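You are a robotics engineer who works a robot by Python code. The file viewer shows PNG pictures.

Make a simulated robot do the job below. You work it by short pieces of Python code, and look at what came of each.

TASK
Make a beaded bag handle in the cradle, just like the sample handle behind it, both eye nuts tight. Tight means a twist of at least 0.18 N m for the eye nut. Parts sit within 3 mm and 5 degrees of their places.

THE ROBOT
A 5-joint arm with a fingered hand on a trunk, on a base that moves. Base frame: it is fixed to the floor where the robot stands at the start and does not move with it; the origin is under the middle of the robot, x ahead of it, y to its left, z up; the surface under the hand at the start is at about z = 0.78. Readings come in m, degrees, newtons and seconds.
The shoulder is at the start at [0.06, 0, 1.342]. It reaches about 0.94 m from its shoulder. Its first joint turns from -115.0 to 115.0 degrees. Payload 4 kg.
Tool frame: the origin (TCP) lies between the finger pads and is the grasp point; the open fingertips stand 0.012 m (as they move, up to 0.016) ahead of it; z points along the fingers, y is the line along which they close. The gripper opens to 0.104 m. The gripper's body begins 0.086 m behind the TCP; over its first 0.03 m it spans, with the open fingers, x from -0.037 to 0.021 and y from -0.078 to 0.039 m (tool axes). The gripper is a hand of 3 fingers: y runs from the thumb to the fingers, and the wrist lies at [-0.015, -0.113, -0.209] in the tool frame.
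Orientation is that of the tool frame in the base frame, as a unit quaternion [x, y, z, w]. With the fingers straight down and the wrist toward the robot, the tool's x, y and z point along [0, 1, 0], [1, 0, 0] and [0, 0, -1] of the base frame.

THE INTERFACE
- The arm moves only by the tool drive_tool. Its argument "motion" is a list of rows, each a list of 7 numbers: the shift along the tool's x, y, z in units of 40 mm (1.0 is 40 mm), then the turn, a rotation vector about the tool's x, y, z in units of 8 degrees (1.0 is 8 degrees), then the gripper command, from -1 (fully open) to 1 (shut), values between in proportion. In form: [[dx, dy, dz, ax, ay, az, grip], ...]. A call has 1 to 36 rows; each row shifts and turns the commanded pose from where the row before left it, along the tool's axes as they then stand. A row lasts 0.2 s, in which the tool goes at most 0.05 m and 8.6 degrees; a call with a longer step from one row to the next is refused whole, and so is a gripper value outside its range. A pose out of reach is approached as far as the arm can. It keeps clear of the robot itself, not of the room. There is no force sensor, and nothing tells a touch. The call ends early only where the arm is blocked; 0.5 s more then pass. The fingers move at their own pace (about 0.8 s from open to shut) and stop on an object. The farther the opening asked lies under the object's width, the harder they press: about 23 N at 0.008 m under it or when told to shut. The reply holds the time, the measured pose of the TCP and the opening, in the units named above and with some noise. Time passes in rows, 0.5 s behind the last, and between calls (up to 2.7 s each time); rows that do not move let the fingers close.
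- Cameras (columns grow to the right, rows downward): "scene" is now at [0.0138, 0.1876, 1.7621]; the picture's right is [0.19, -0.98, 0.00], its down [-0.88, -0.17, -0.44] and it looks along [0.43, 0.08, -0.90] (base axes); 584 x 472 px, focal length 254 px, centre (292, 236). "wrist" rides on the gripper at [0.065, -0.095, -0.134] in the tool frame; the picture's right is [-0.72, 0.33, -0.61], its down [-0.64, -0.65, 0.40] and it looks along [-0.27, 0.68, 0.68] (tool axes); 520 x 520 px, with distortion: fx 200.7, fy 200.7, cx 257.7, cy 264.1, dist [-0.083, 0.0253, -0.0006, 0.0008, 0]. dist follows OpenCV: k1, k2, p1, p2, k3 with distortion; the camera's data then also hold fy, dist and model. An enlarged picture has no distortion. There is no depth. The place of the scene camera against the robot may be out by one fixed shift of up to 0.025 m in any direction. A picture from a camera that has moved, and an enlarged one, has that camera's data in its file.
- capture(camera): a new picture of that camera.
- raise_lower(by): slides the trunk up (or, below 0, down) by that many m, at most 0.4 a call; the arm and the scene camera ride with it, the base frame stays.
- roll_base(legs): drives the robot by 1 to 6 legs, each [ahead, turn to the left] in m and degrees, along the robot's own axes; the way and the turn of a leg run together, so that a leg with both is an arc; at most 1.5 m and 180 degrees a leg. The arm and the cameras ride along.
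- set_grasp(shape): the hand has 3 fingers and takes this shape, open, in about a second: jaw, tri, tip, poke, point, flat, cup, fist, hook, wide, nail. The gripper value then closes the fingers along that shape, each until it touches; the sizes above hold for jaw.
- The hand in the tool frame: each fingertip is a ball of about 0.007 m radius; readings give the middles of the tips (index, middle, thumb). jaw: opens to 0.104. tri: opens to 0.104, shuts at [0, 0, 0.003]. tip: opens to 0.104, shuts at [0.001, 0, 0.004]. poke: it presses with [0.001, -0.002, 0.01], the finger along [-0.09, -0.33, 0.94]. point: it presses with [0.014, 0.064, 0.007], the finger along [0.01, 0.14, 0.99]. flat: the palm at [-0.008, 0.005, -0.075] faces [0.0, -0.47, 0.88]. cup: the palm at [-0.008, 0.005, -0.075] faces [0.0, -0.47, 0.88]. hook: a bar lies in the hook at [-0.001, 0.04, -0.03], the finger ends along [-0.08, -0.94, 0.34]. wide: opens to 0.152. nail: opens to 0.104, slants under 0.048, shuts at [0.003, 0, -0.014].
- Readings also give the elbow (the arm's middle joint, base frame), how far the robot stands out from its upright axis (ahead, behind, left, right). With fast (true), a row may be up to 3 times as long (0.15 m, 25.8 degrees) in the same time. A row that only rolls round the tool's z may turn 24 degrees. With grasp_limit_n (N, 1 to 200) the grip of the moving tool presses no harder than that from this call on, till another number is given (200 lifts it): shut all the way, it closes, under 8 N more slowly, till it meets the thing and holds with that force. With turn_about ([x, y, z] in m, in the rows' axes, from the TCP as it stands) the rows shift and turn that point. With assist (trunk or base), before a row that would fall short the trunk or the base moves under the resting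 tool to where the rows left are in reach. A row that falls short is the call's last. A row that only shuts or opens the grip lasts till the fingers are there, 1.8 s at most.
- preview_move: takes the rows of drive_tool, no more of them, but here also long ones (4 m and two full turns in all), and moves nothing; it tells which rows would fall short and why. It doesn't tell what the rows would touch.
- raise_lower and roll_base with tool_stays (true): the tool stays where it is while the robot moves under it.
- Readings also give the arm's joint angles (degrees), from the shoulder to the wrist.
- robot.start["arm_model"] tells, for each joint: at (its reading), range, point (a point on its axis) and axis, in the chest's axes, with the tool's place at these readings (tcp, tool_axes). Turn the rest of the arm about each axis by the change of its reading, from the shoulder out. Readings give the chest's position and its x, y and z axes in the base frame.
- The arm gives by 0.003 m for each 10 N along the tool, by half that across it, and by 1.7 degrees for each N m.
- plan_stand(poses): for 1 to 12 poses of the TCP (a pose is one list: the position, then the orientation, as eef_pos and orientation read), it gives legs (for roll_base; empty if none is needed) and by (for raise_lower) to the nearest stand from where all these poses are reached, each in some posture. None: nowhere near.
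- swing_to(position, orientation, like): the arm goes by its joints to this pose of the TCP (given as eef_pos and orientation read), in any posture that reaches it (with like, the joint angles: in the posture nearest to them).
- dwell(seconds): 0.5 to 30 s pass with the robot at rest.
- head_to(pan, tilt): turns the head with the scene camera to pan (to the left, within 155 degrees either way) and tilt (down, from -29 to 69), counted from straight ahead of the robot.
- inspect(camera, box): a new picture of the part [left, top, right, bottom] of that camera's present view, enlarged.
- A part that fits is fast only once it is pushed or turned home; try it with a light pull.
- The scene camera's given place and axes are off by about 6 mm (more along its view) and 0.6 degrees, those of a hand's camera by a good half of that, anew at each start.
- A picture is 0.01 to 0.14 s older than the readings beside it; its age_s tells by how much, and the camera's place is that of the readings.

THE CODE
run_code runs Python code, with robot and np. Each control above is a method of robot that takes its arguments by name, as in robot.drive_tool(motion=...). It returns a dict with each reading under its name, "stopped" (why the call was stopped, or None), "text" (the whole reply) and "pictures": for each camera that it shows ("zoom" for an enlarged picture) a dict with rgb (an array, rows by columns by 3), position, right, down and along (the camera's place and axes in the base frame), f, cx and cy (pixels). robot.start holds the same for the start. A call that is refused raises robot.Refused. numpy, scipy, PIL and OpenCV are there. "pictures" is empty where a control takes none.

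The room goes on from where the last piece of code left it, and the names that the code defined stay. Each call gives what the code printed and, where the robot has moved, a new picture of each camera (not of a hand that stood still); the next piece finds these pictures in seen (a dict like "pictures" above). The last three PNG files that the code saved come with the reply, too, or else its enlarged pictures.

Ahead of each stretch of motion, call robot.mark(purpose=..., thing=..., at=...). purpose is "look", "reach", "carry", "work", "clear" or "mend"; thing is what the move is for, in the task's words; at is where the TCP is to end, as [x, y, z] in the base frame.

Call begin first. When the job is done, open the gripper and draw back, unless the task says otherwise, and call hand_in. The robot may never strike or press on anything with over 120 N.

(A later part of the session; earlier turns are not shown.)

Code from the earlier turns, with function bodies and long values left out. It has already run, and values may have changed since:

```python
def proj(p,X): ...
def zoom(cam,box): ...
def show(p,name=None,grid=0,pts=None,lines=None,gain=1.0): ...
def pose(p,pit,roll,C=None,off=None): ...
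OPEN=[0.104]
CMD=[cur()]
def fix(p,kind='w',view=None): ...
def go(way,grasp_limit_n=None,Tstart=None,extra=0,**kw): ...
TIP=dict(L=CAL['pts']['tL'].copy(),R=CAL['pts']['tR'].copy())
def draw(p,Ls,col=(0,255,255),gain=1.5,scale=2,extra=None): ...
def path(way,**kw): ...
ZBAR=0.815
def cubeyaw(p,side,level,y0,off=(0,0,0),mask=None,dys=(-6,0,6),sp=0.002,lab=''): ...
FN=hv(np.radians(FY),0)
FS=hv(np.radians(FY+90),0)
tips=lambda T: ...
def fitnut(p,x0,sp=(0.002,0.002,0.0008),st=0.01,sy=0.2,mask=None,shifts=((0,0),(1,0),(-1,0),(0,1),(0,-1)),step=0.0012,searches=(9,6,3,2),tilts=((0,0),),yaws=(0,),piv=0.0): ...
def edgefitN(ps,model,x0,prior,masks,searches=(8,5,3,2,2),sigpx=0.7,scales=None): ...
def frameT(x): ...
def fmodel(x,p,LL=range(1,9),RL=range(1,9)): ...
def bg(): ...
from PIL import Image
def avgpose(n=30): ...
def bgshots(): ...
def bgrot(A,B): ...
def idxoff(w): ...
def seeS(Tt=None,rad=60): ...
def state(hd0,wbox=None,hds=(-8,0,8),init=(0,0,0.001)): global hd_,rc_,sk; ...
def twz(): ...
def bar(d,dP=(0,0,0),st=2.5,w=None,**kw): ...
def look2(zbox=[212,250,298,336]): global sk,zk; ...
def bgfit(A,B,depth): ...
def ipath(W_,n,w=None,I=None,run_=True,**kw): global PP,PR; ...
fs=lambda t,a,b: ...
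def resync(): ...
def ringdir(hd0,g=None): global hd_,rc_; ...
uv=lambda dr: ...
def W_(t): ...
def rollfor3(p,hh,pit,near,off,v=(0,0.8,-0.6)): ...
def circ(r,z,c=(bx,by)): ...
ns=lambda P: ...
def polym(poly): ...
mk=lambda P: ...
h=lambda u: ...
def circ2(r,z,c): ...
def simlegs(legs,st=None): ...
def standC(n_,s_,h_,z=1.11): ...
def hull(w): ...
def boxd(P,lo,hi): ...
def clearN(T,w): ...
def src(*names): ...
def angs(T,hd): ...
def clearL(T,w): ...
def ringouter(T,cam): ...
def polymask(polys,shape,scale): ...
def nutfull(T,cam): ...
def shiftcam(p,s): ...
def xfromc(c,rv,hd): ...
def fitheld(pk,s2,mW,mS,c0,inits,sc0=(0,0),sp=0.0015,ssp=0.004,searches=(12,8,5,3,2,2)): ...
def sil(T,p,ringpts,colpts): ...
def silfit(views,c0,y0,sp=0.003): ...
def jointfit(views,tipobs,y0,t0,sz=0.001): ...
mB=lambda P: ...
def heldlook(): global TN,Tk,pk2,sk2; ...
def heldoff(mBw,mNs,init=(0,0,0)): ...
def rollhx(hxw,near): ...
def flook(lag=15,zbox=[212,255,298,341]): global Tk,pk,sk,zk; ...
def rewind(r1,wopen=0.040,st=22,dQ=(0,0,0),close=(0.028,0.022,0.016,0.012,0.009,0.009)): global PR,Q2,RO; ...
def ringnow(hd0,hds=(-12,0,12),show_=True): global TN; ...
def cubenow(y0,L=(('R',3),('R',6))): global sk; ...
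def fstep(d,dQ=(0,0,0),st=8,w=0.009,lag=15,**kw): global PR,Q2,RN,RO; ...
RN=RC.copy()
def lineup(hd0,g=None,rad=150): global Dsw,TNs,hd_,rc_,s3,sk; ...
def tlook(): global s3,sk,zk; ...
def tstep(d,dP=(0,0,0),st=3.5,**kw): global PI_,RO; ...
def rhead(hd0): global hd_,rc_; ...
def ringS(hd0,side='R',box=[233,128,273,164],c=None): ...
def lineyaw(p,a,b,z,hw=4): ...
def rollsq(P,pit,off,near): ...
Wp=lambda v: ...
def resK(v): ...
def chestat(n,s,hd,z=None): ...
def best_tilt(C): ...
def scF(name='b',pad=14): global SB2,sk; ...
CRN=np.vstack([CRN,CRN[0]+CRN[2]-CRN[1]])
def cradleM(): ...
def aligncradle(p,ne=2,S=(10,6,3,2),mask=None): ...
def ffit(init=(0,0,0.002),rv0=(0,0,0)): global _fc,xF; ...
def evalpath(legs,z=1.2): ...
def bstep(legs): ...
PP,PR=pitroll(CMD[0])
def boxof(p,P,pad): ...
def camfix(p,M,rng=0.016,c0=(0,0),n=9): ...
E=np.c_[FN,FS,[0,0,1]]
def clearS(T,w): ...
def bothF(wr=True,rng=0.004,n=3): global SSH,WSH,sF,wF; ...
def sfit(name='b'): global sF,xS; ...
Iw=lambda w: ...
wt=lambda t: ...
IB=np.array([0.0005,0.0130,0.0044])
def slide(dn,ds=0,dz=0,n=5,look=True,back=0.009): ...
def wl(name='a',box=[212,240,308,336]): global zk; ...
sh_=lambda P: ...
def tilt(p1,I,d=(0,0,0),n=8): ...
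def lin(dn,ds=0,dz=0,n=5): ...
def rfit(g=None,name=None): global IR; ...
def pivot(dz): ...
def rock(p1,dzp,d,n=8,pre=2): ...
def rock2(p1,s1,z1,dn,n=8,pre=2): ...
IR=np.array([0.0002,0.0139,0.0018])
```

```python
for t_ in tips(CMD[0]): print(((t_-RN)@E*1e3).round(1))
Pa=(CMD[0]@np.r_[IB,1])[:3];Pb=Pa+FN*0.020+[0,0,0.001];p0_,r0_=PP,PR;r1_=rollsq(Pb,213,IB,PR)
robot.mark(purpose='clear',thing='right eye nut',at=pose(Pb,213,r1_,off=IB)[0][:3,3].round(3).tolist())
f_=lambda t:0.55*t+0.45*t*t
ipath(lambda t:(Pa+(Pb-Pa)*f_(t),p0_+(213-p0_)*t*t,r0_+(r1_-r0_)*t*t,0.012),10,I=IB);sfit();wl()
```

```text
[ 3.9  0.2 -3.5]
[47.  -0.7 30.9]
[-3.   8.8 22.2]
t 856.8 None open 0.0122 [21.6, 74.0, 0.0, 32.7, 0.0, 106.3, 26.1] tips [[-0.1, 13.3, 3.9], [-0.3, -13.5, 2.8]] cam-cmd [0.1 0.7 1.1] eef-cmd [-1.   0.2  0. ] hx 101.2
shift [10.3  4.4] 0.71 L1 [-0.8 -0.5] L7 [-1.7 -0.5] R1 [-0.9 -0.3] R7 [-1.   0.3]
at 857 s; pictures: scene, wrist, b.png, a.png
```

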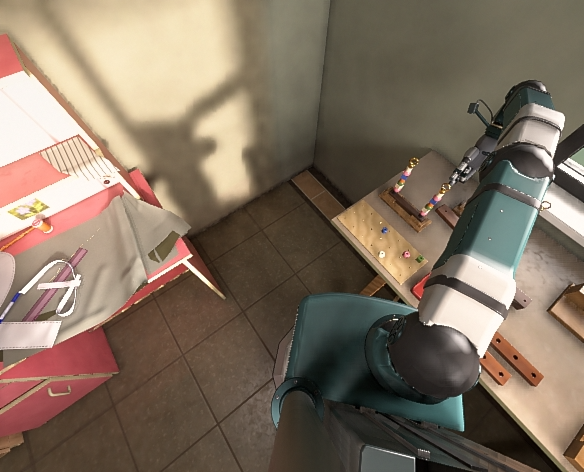

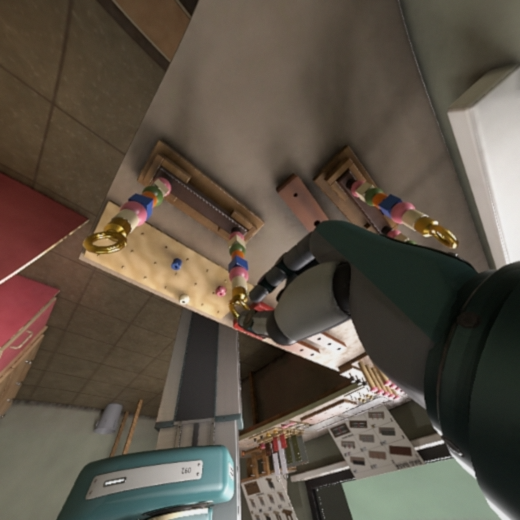

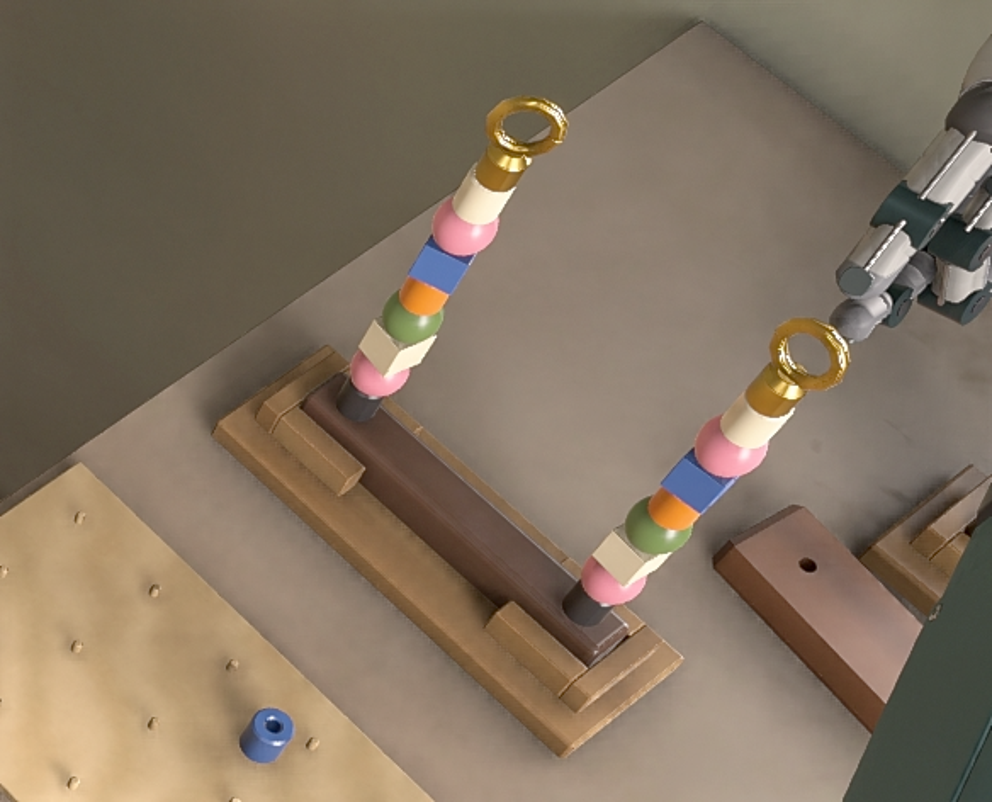

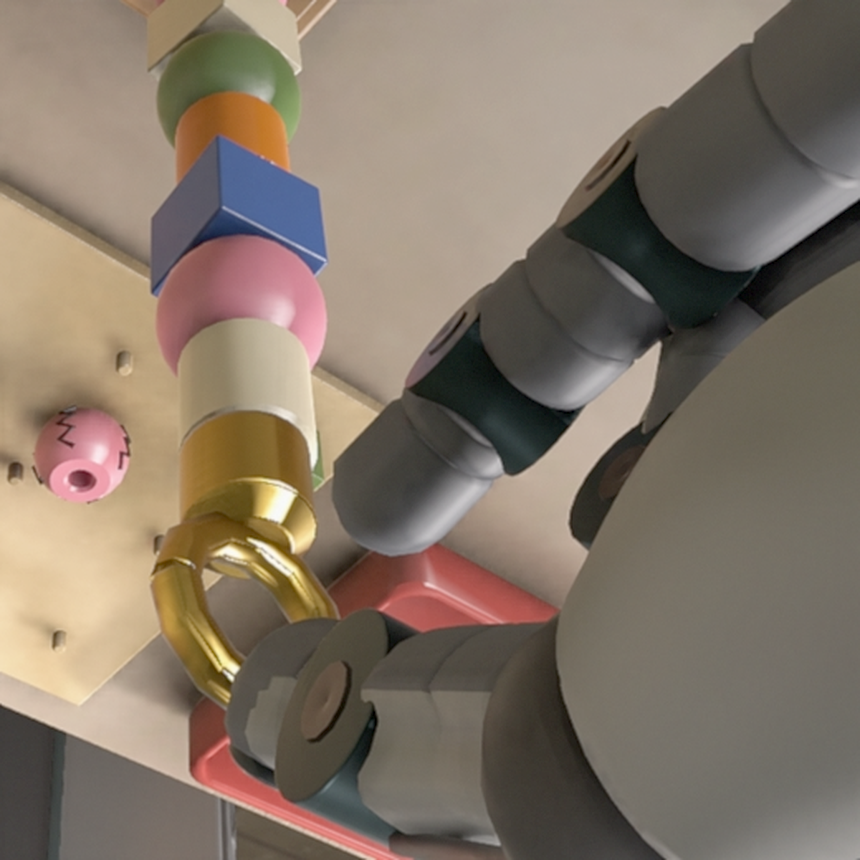

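```python
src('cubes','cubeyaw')
wc=fix(robot.capture(camera='wrist')['pictures']['wrist'],'w');P=np.r_[CRN,[np.r_[TIP[s_][:2],1.0] for s_ in 'LR']]
wF=fix(zoom('wrist',boxof(wc,P,4)),'w');best=None
for a in(-0.004,0,0.004):
  for b in(-0.003,0,0.003):
        _fc={};x,qs=edgefitN([wF],fmodel,np.r_[FN*a+FS*b,0,0,0],lambda x:np.r_[x[:3]/0.01,x[3:]/0.1],[None],searches=(9,6,4,2,2))
        if best is None or qs[0]>best[1]: best=(x,qs[0])
xW,q_=best;D=frameT(xW);sh_=lambda P:(((D@np.r_[P,1])[:3]-P)@E*1e3).round(1)
print(q_,'rot n,s,z',(np.degrees(xW[3:])@E).round(2),'tipR',sh_(TIP['R']),'footL',sh_(np.r_[TIP['L'][:2],0.795]),'footR',sh_(np.r_[TIP['R'][:2],0.795]))
show(draw(wF,[],scale=1.9,gain=1.4),'a')
z2=zoom('wrist',[305,135,475,305]);show(np.array(Image.fromarray(z2['rgb']).resize((1000,1000),Image.LANCZOS)),'b',gain=1.3)
z3=zoom('scene',[325,140,485,290]);show(np.array(Image.fromarray(z3['rgb']).resize((1168,944),Image.LANCZOS)),'c',gain=1.3)
```

```text
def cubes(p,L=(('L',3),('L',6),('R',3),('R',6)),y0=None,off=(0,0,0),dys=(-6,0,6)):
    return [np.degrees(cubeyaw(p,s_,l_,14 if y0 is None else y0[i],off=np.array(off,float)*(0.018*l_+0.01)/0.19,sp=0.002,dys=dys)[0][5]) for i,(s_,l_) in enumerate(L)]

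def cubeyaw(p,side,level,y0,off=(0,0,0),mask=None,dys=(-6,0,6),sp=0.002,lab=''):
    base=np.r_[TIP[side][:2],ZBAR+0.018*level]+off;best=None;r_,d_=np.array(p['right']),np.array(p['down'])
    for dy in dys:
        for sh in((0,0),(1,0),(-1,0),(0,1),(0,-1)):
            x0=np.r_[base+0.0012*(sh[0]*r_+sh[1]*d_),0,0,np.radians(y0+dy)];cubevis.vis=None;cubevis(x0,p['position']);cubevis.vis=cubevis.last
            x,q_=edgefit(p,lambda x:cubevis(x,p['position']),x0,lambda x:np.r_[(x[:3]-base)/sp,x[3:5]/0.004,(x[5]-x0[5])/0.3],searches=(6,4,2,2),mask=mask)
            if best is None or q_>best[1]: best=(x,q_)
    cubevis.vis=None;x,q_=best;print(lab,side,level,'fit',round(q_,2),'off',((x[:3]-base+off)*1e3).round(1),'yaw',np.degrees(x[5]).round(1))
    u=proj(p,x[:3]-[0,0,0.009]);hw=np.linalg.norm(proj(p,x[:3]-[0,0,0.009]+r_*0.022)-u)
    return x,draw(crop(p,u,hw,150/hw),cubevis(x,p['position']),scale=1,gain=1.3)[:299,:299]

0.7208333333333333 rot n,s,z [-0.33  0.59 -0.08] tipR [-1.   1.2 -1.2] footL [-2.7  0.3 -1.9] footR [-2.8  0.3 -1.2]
at 857 s; pictures: a.png, b.png, c.png
```

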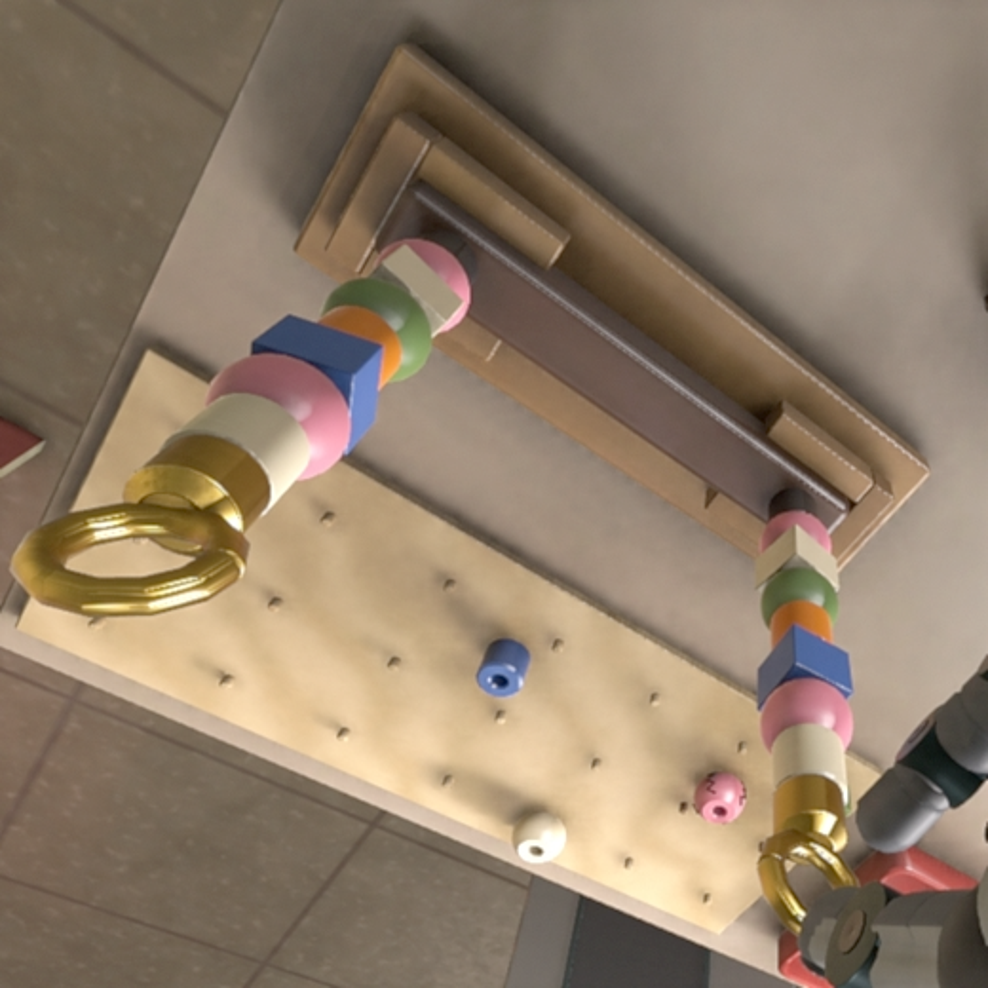

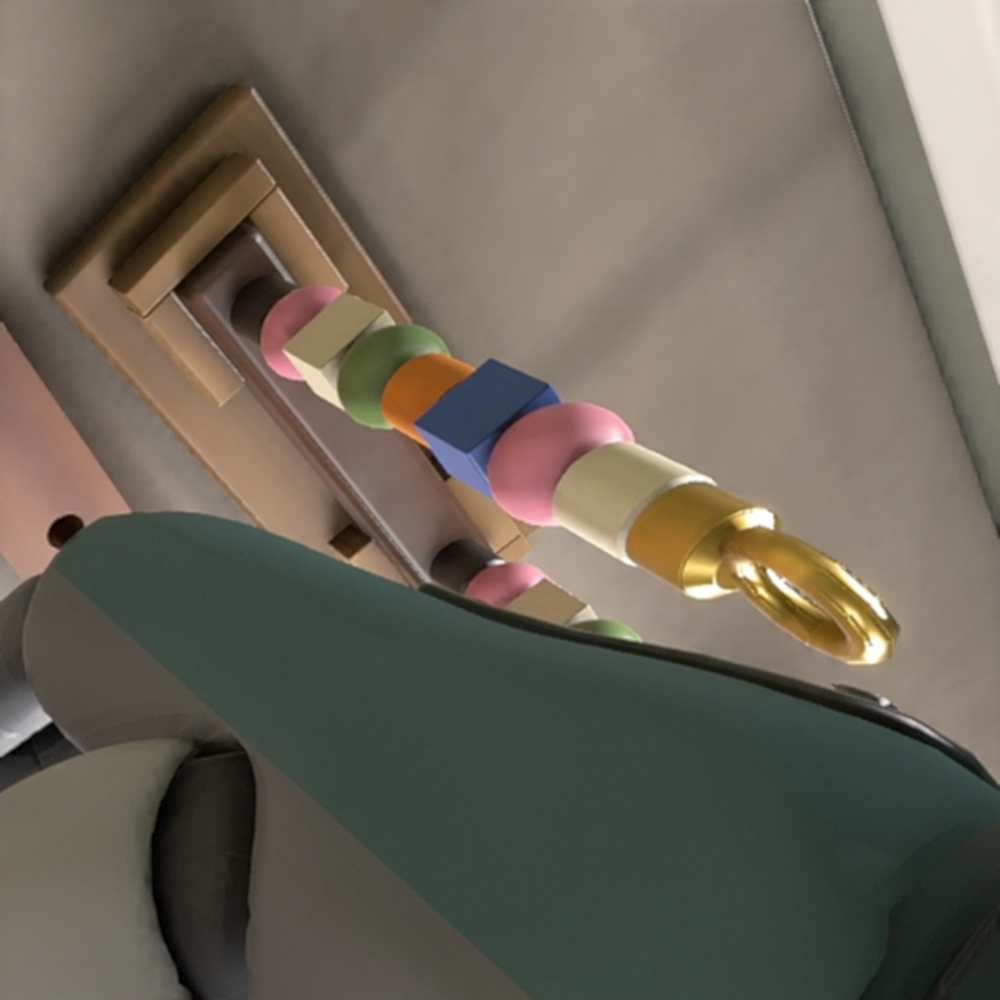

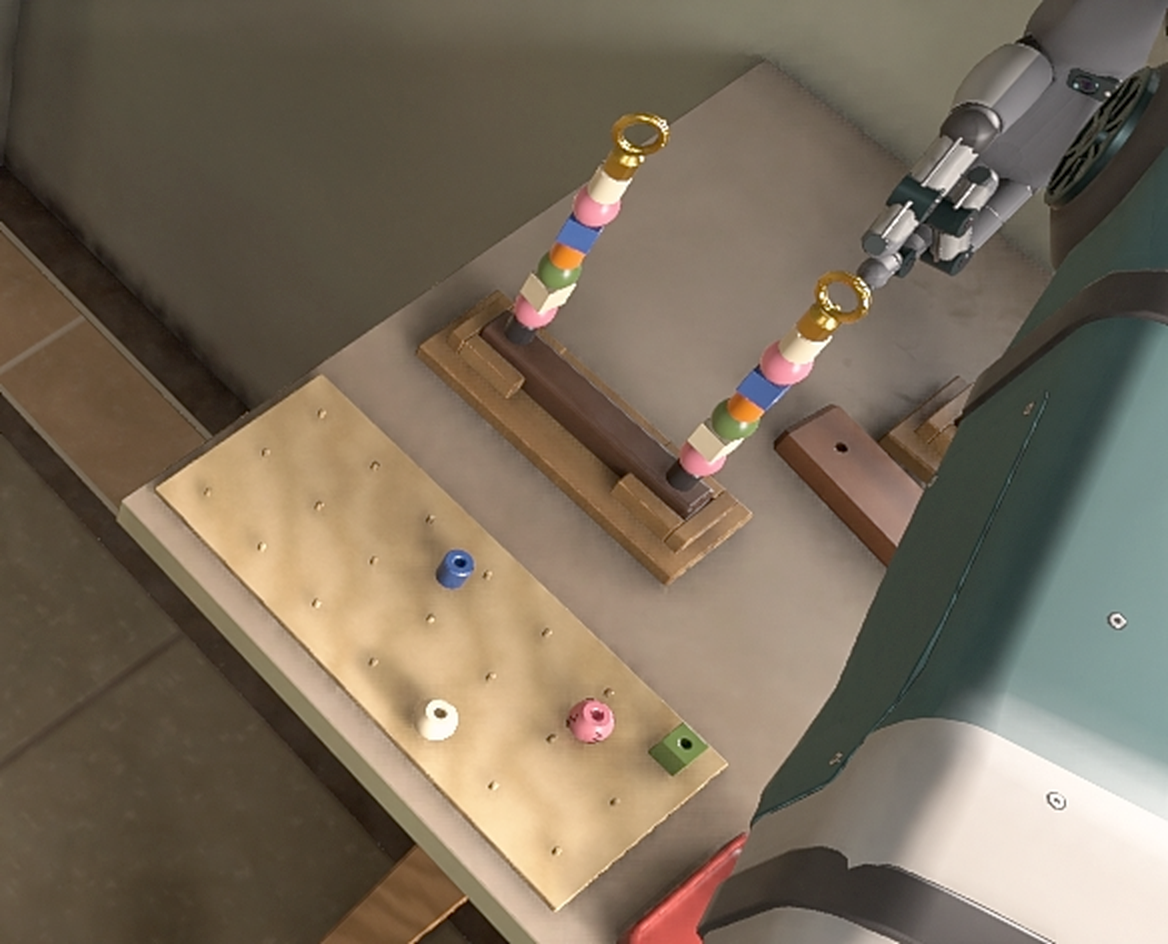

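```python
D=frameT(xW);res={}
for s_,l_,y0 in(('L',3,2),('L',6,32),('R',3,7),('R',6,20)):
    base=np.r_[TIP[s_][:2],ZBAR+0.018*l_];off=(D@np.r_[base,1])[:3]-base;u=proj(wc,base+off-[0,0,0.009]);zc=fix(zoom('wrist',[int(u[0]-43),int(u[1]-43),int(u[0]+43),int(u[1]+43)]),'w')
    res[s_,l_]=cubeyaw(zc,s_,l_,y0,off=off,dys=(-6,0,6),sp=0.002)
show(np.hstack([np.pad(v[1],((0,299-v[1].shape[0]),(0,299-v[1].shape[1]),(0,0))) for v in res.values()]),'a')
for s_,hd in(('L',133),('R',102)):
    foot=(D@np.r_[TIP[s_][:2],0.9577,1])[:3];u=proj(wc,foot+[0,0,0.018]);zc=fix(zoom('wrist',[int(u[0]-43),int(u[1]-43),int(u[0]+43),int(u[1]+43)]),'w')
    x=fitnut(zc,np.r_[foot,0,0,np.radians(hd)],sp=(0.002,0.002,0.002),yaws=(-0.08,0,0.08))
```

```text
L 3 fit 0.98 off [-1.4  0.7 -2.3] yaw 2.1
 L 6 fit 0.95 off [-2.1  0.7 -2.5] yaw 32.4
 R 3 fit 0.88 off [-2.3  1.  -1.7] yaw 7.5
 R 6 fit 0.99 off [-3.4 -1.4 -5.1] yaw 17.8
nut fit 0.71 foot [0.5173 0.5108 0.9588] moved [ 1.9 -0.1  3.1] tilt [ 0.2 -0.1] heading 134.2
nut fit 0.68 foot [0.5442 0.3897 0.9563] moved [-1.3 -0.7 -0.2] tilt [-0.7 -0.4] heading 103.3
at 857 s; pictures: a.png
```

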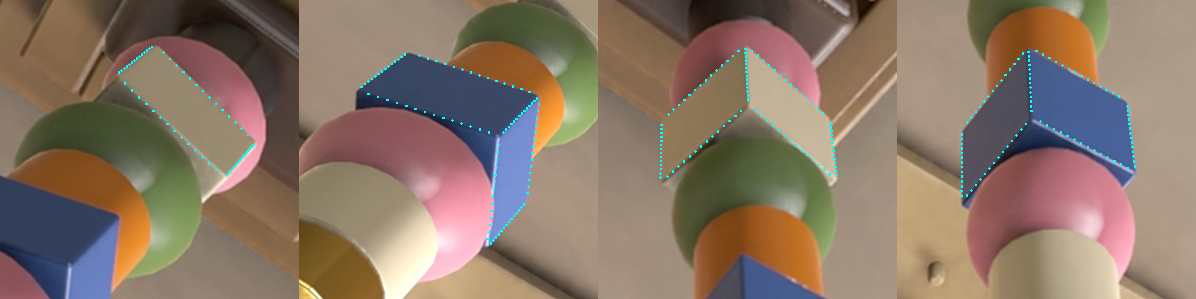

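```python
p0=CMD[0][:3,3];way=[np.r_[p0+FN*0.012+[0,0,0.05],203,25,0.02],np.r_[p0-FN*0.01-FS*0.02+[0,0,0.135],182,18,0.07],np.r_[p0-FN*0.17-FS*0.09+[0,0,0.16],150,5,0.104]]
Ts,gs,Y=path(way,start=np.r_[p0,PP,PR,OPEN[0]],v=0.03)
def clearR(T,w):
    H=hull(w);P=H[:,:3]@T[:3,:3].T+T[:3,3];dz=np.maximum(0,P[:,2]-0.996);dr=np.maximum(0,np.linalg.norm(P[:,:2]-RN[:2],axis=1)-0.013);return round((np.hypot(dz,dr)-H[:,3]).min()*1e3)
cl=np.array([[clearR(T,y[5]),clearL(T,y[5]),clearS(T,y[5])[0],clearS(T,y[5])[1]*1e3] for T,y in zip(Ts,Y)]);print(len(Ts));print(cl.T.astype(int));print(pose(way[-1][:3],150,5)[1])
if cl[1:,0].min()>=3 and cl[3:,0].min()>10 and cl[:,1:3].min()>40 and cl[:,3].max()<880:
    robot.mark(purpose='clear',thing='beaded bag handle',at=way[-1][:3].round(3).tolist())
    r=go(way,Tstart=CMD[0],v=0.03);print(r['eef_pos'],r['opening']);sfit()
```

```text
14
[[  5  12  31  50  68  88 101 106 113 124 139 155 167 172]
 [ 99 103 113 124 137 151 163 171 181 193 208 224 236 240]
 [ 66  71  87 102 116 131 147 164 183 205 228 252 268 274]
 [849 843 829 806 779 751 726 704 679 653 627 602 585 579]]
[ 24.2908 -17.4997 137.6256  29.8741   5.    ]
t 860.1 pos [0.4219 0.2706 1.1555] err mm [-1.3 -0.1  0.4] deg [ 0.02 -0.02  0.01] open 0.0938
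   cam-cmd mm [-1.1  0.2  0.2] deg [ 0.1  -0.02 -0.1 ] 14 rows
[0.4219, 0.2706, 1.1555] 0.0938
shift [10.2  4.6] 0.71 L1 [-2.2  0.6] L7 [-1.5 -0.6] R1 [-0.7 -0.5] R7 [-0.9  0.2]
at 861 s; pictures: scene, wrist, b.png
```

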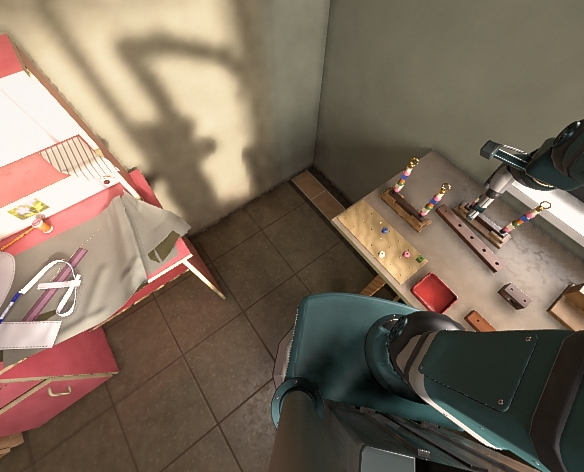

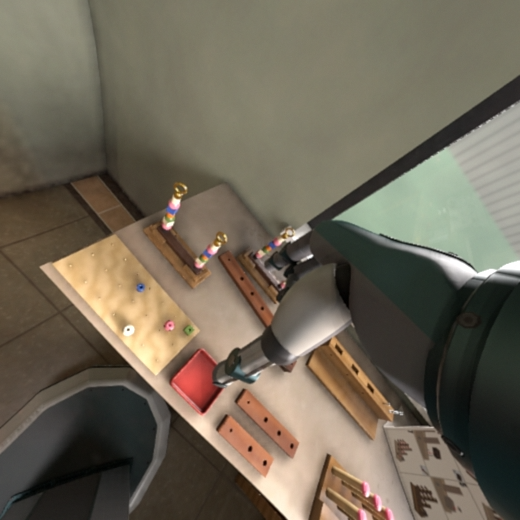

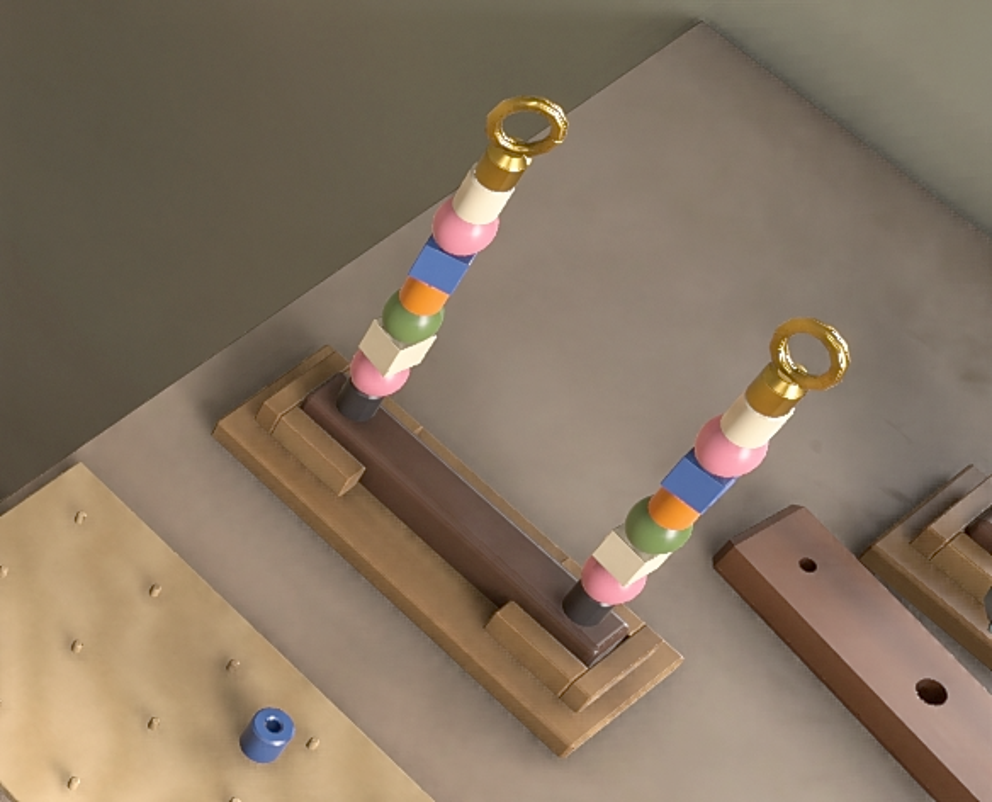

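```python
z=zoom('wrist',[135,170,310,345]);show(np.array(Image.fromarray(z['rgb']).resize((1040,1040),Image.LANCZOS)),'a',gain=1.2)
z=zoom('scene',[475,180,565,260]);show(np.array(Image.fromarray(z['rgb']).resize((992,802),Image.LANCZOS)),'b',gain=1.3)
z=zoom('scene',[320,130,584,344]);show(np.array(Image.fromarray(z['rgb']).resize((1168,944),Image.LANCZOS)),'c',gain=1.2)
```

```text
at 865 s; pictures: a.png, b.png, c.png
```

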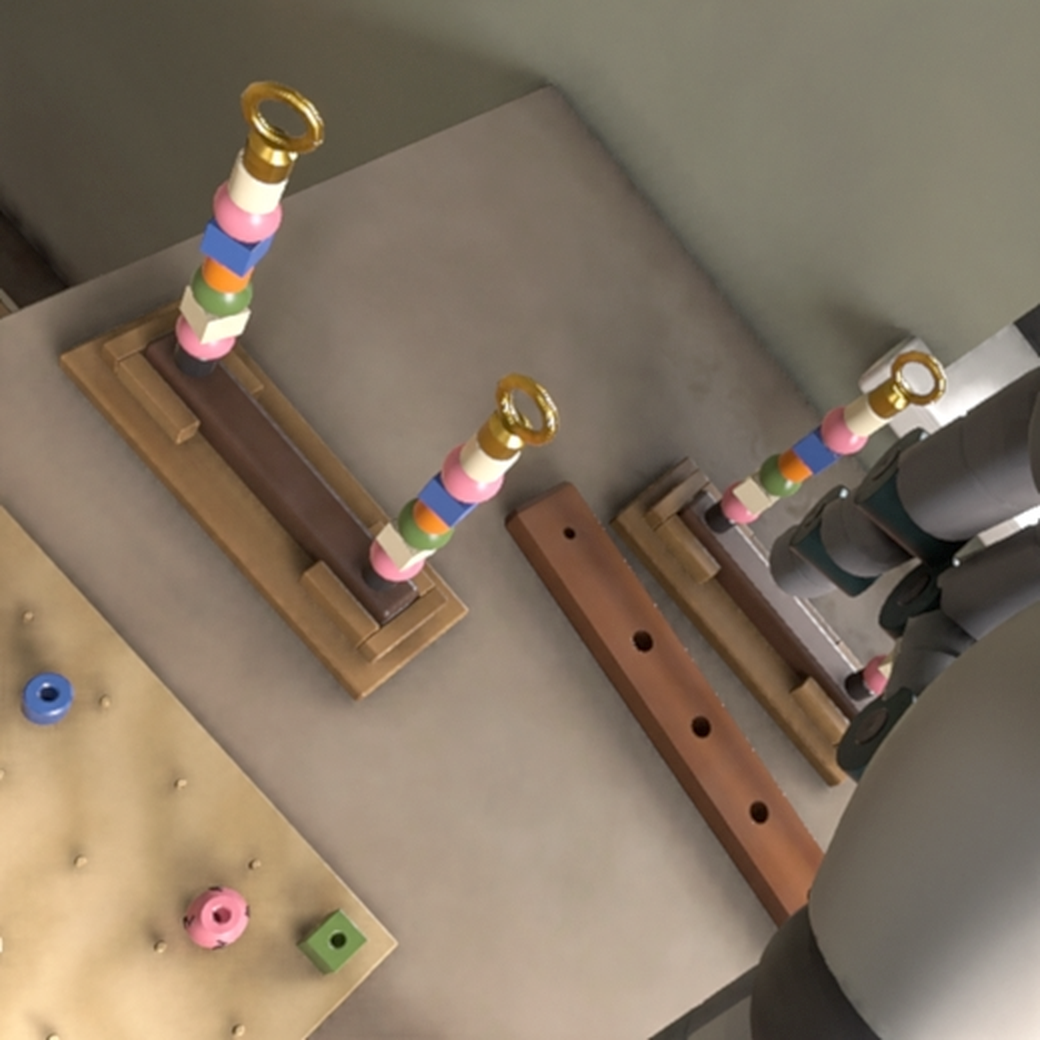

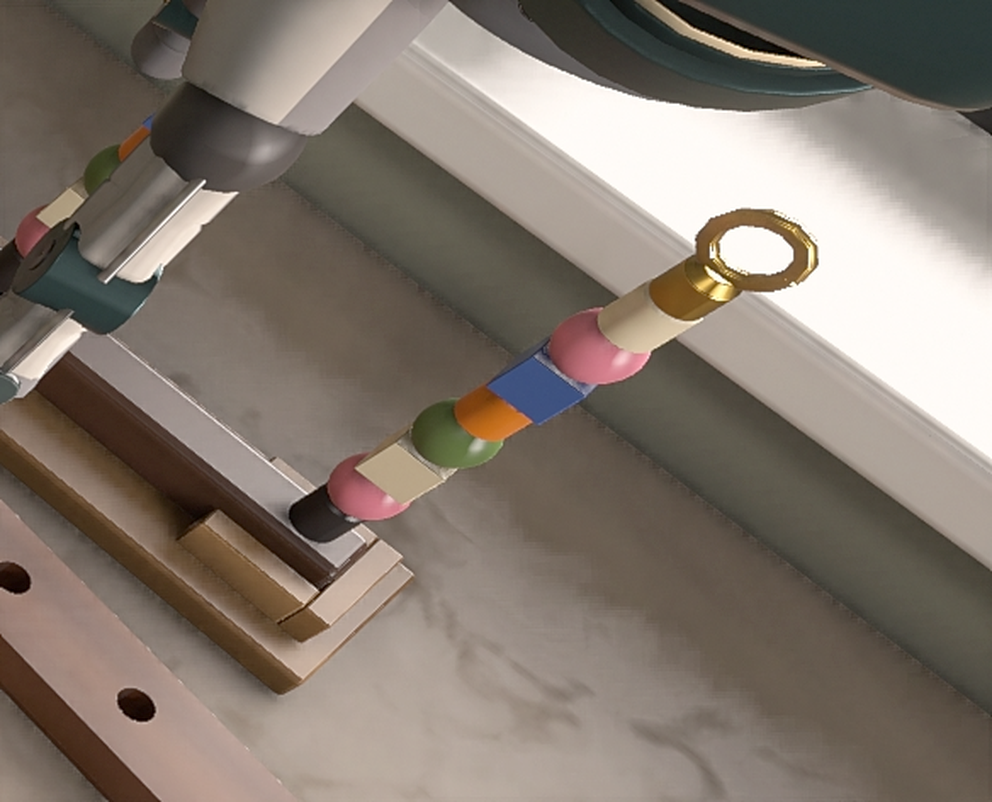

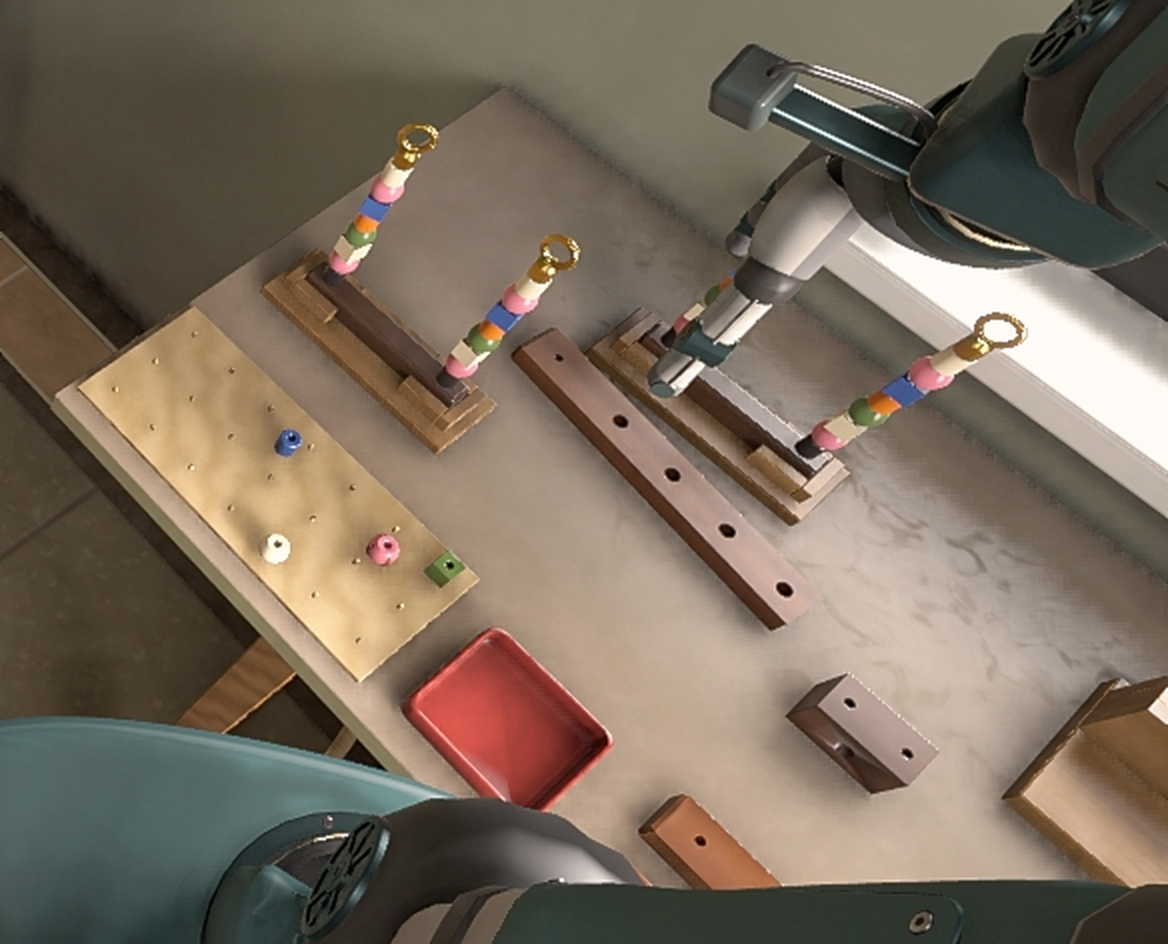

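Request:
hand_in()

```text
Handed in.
```

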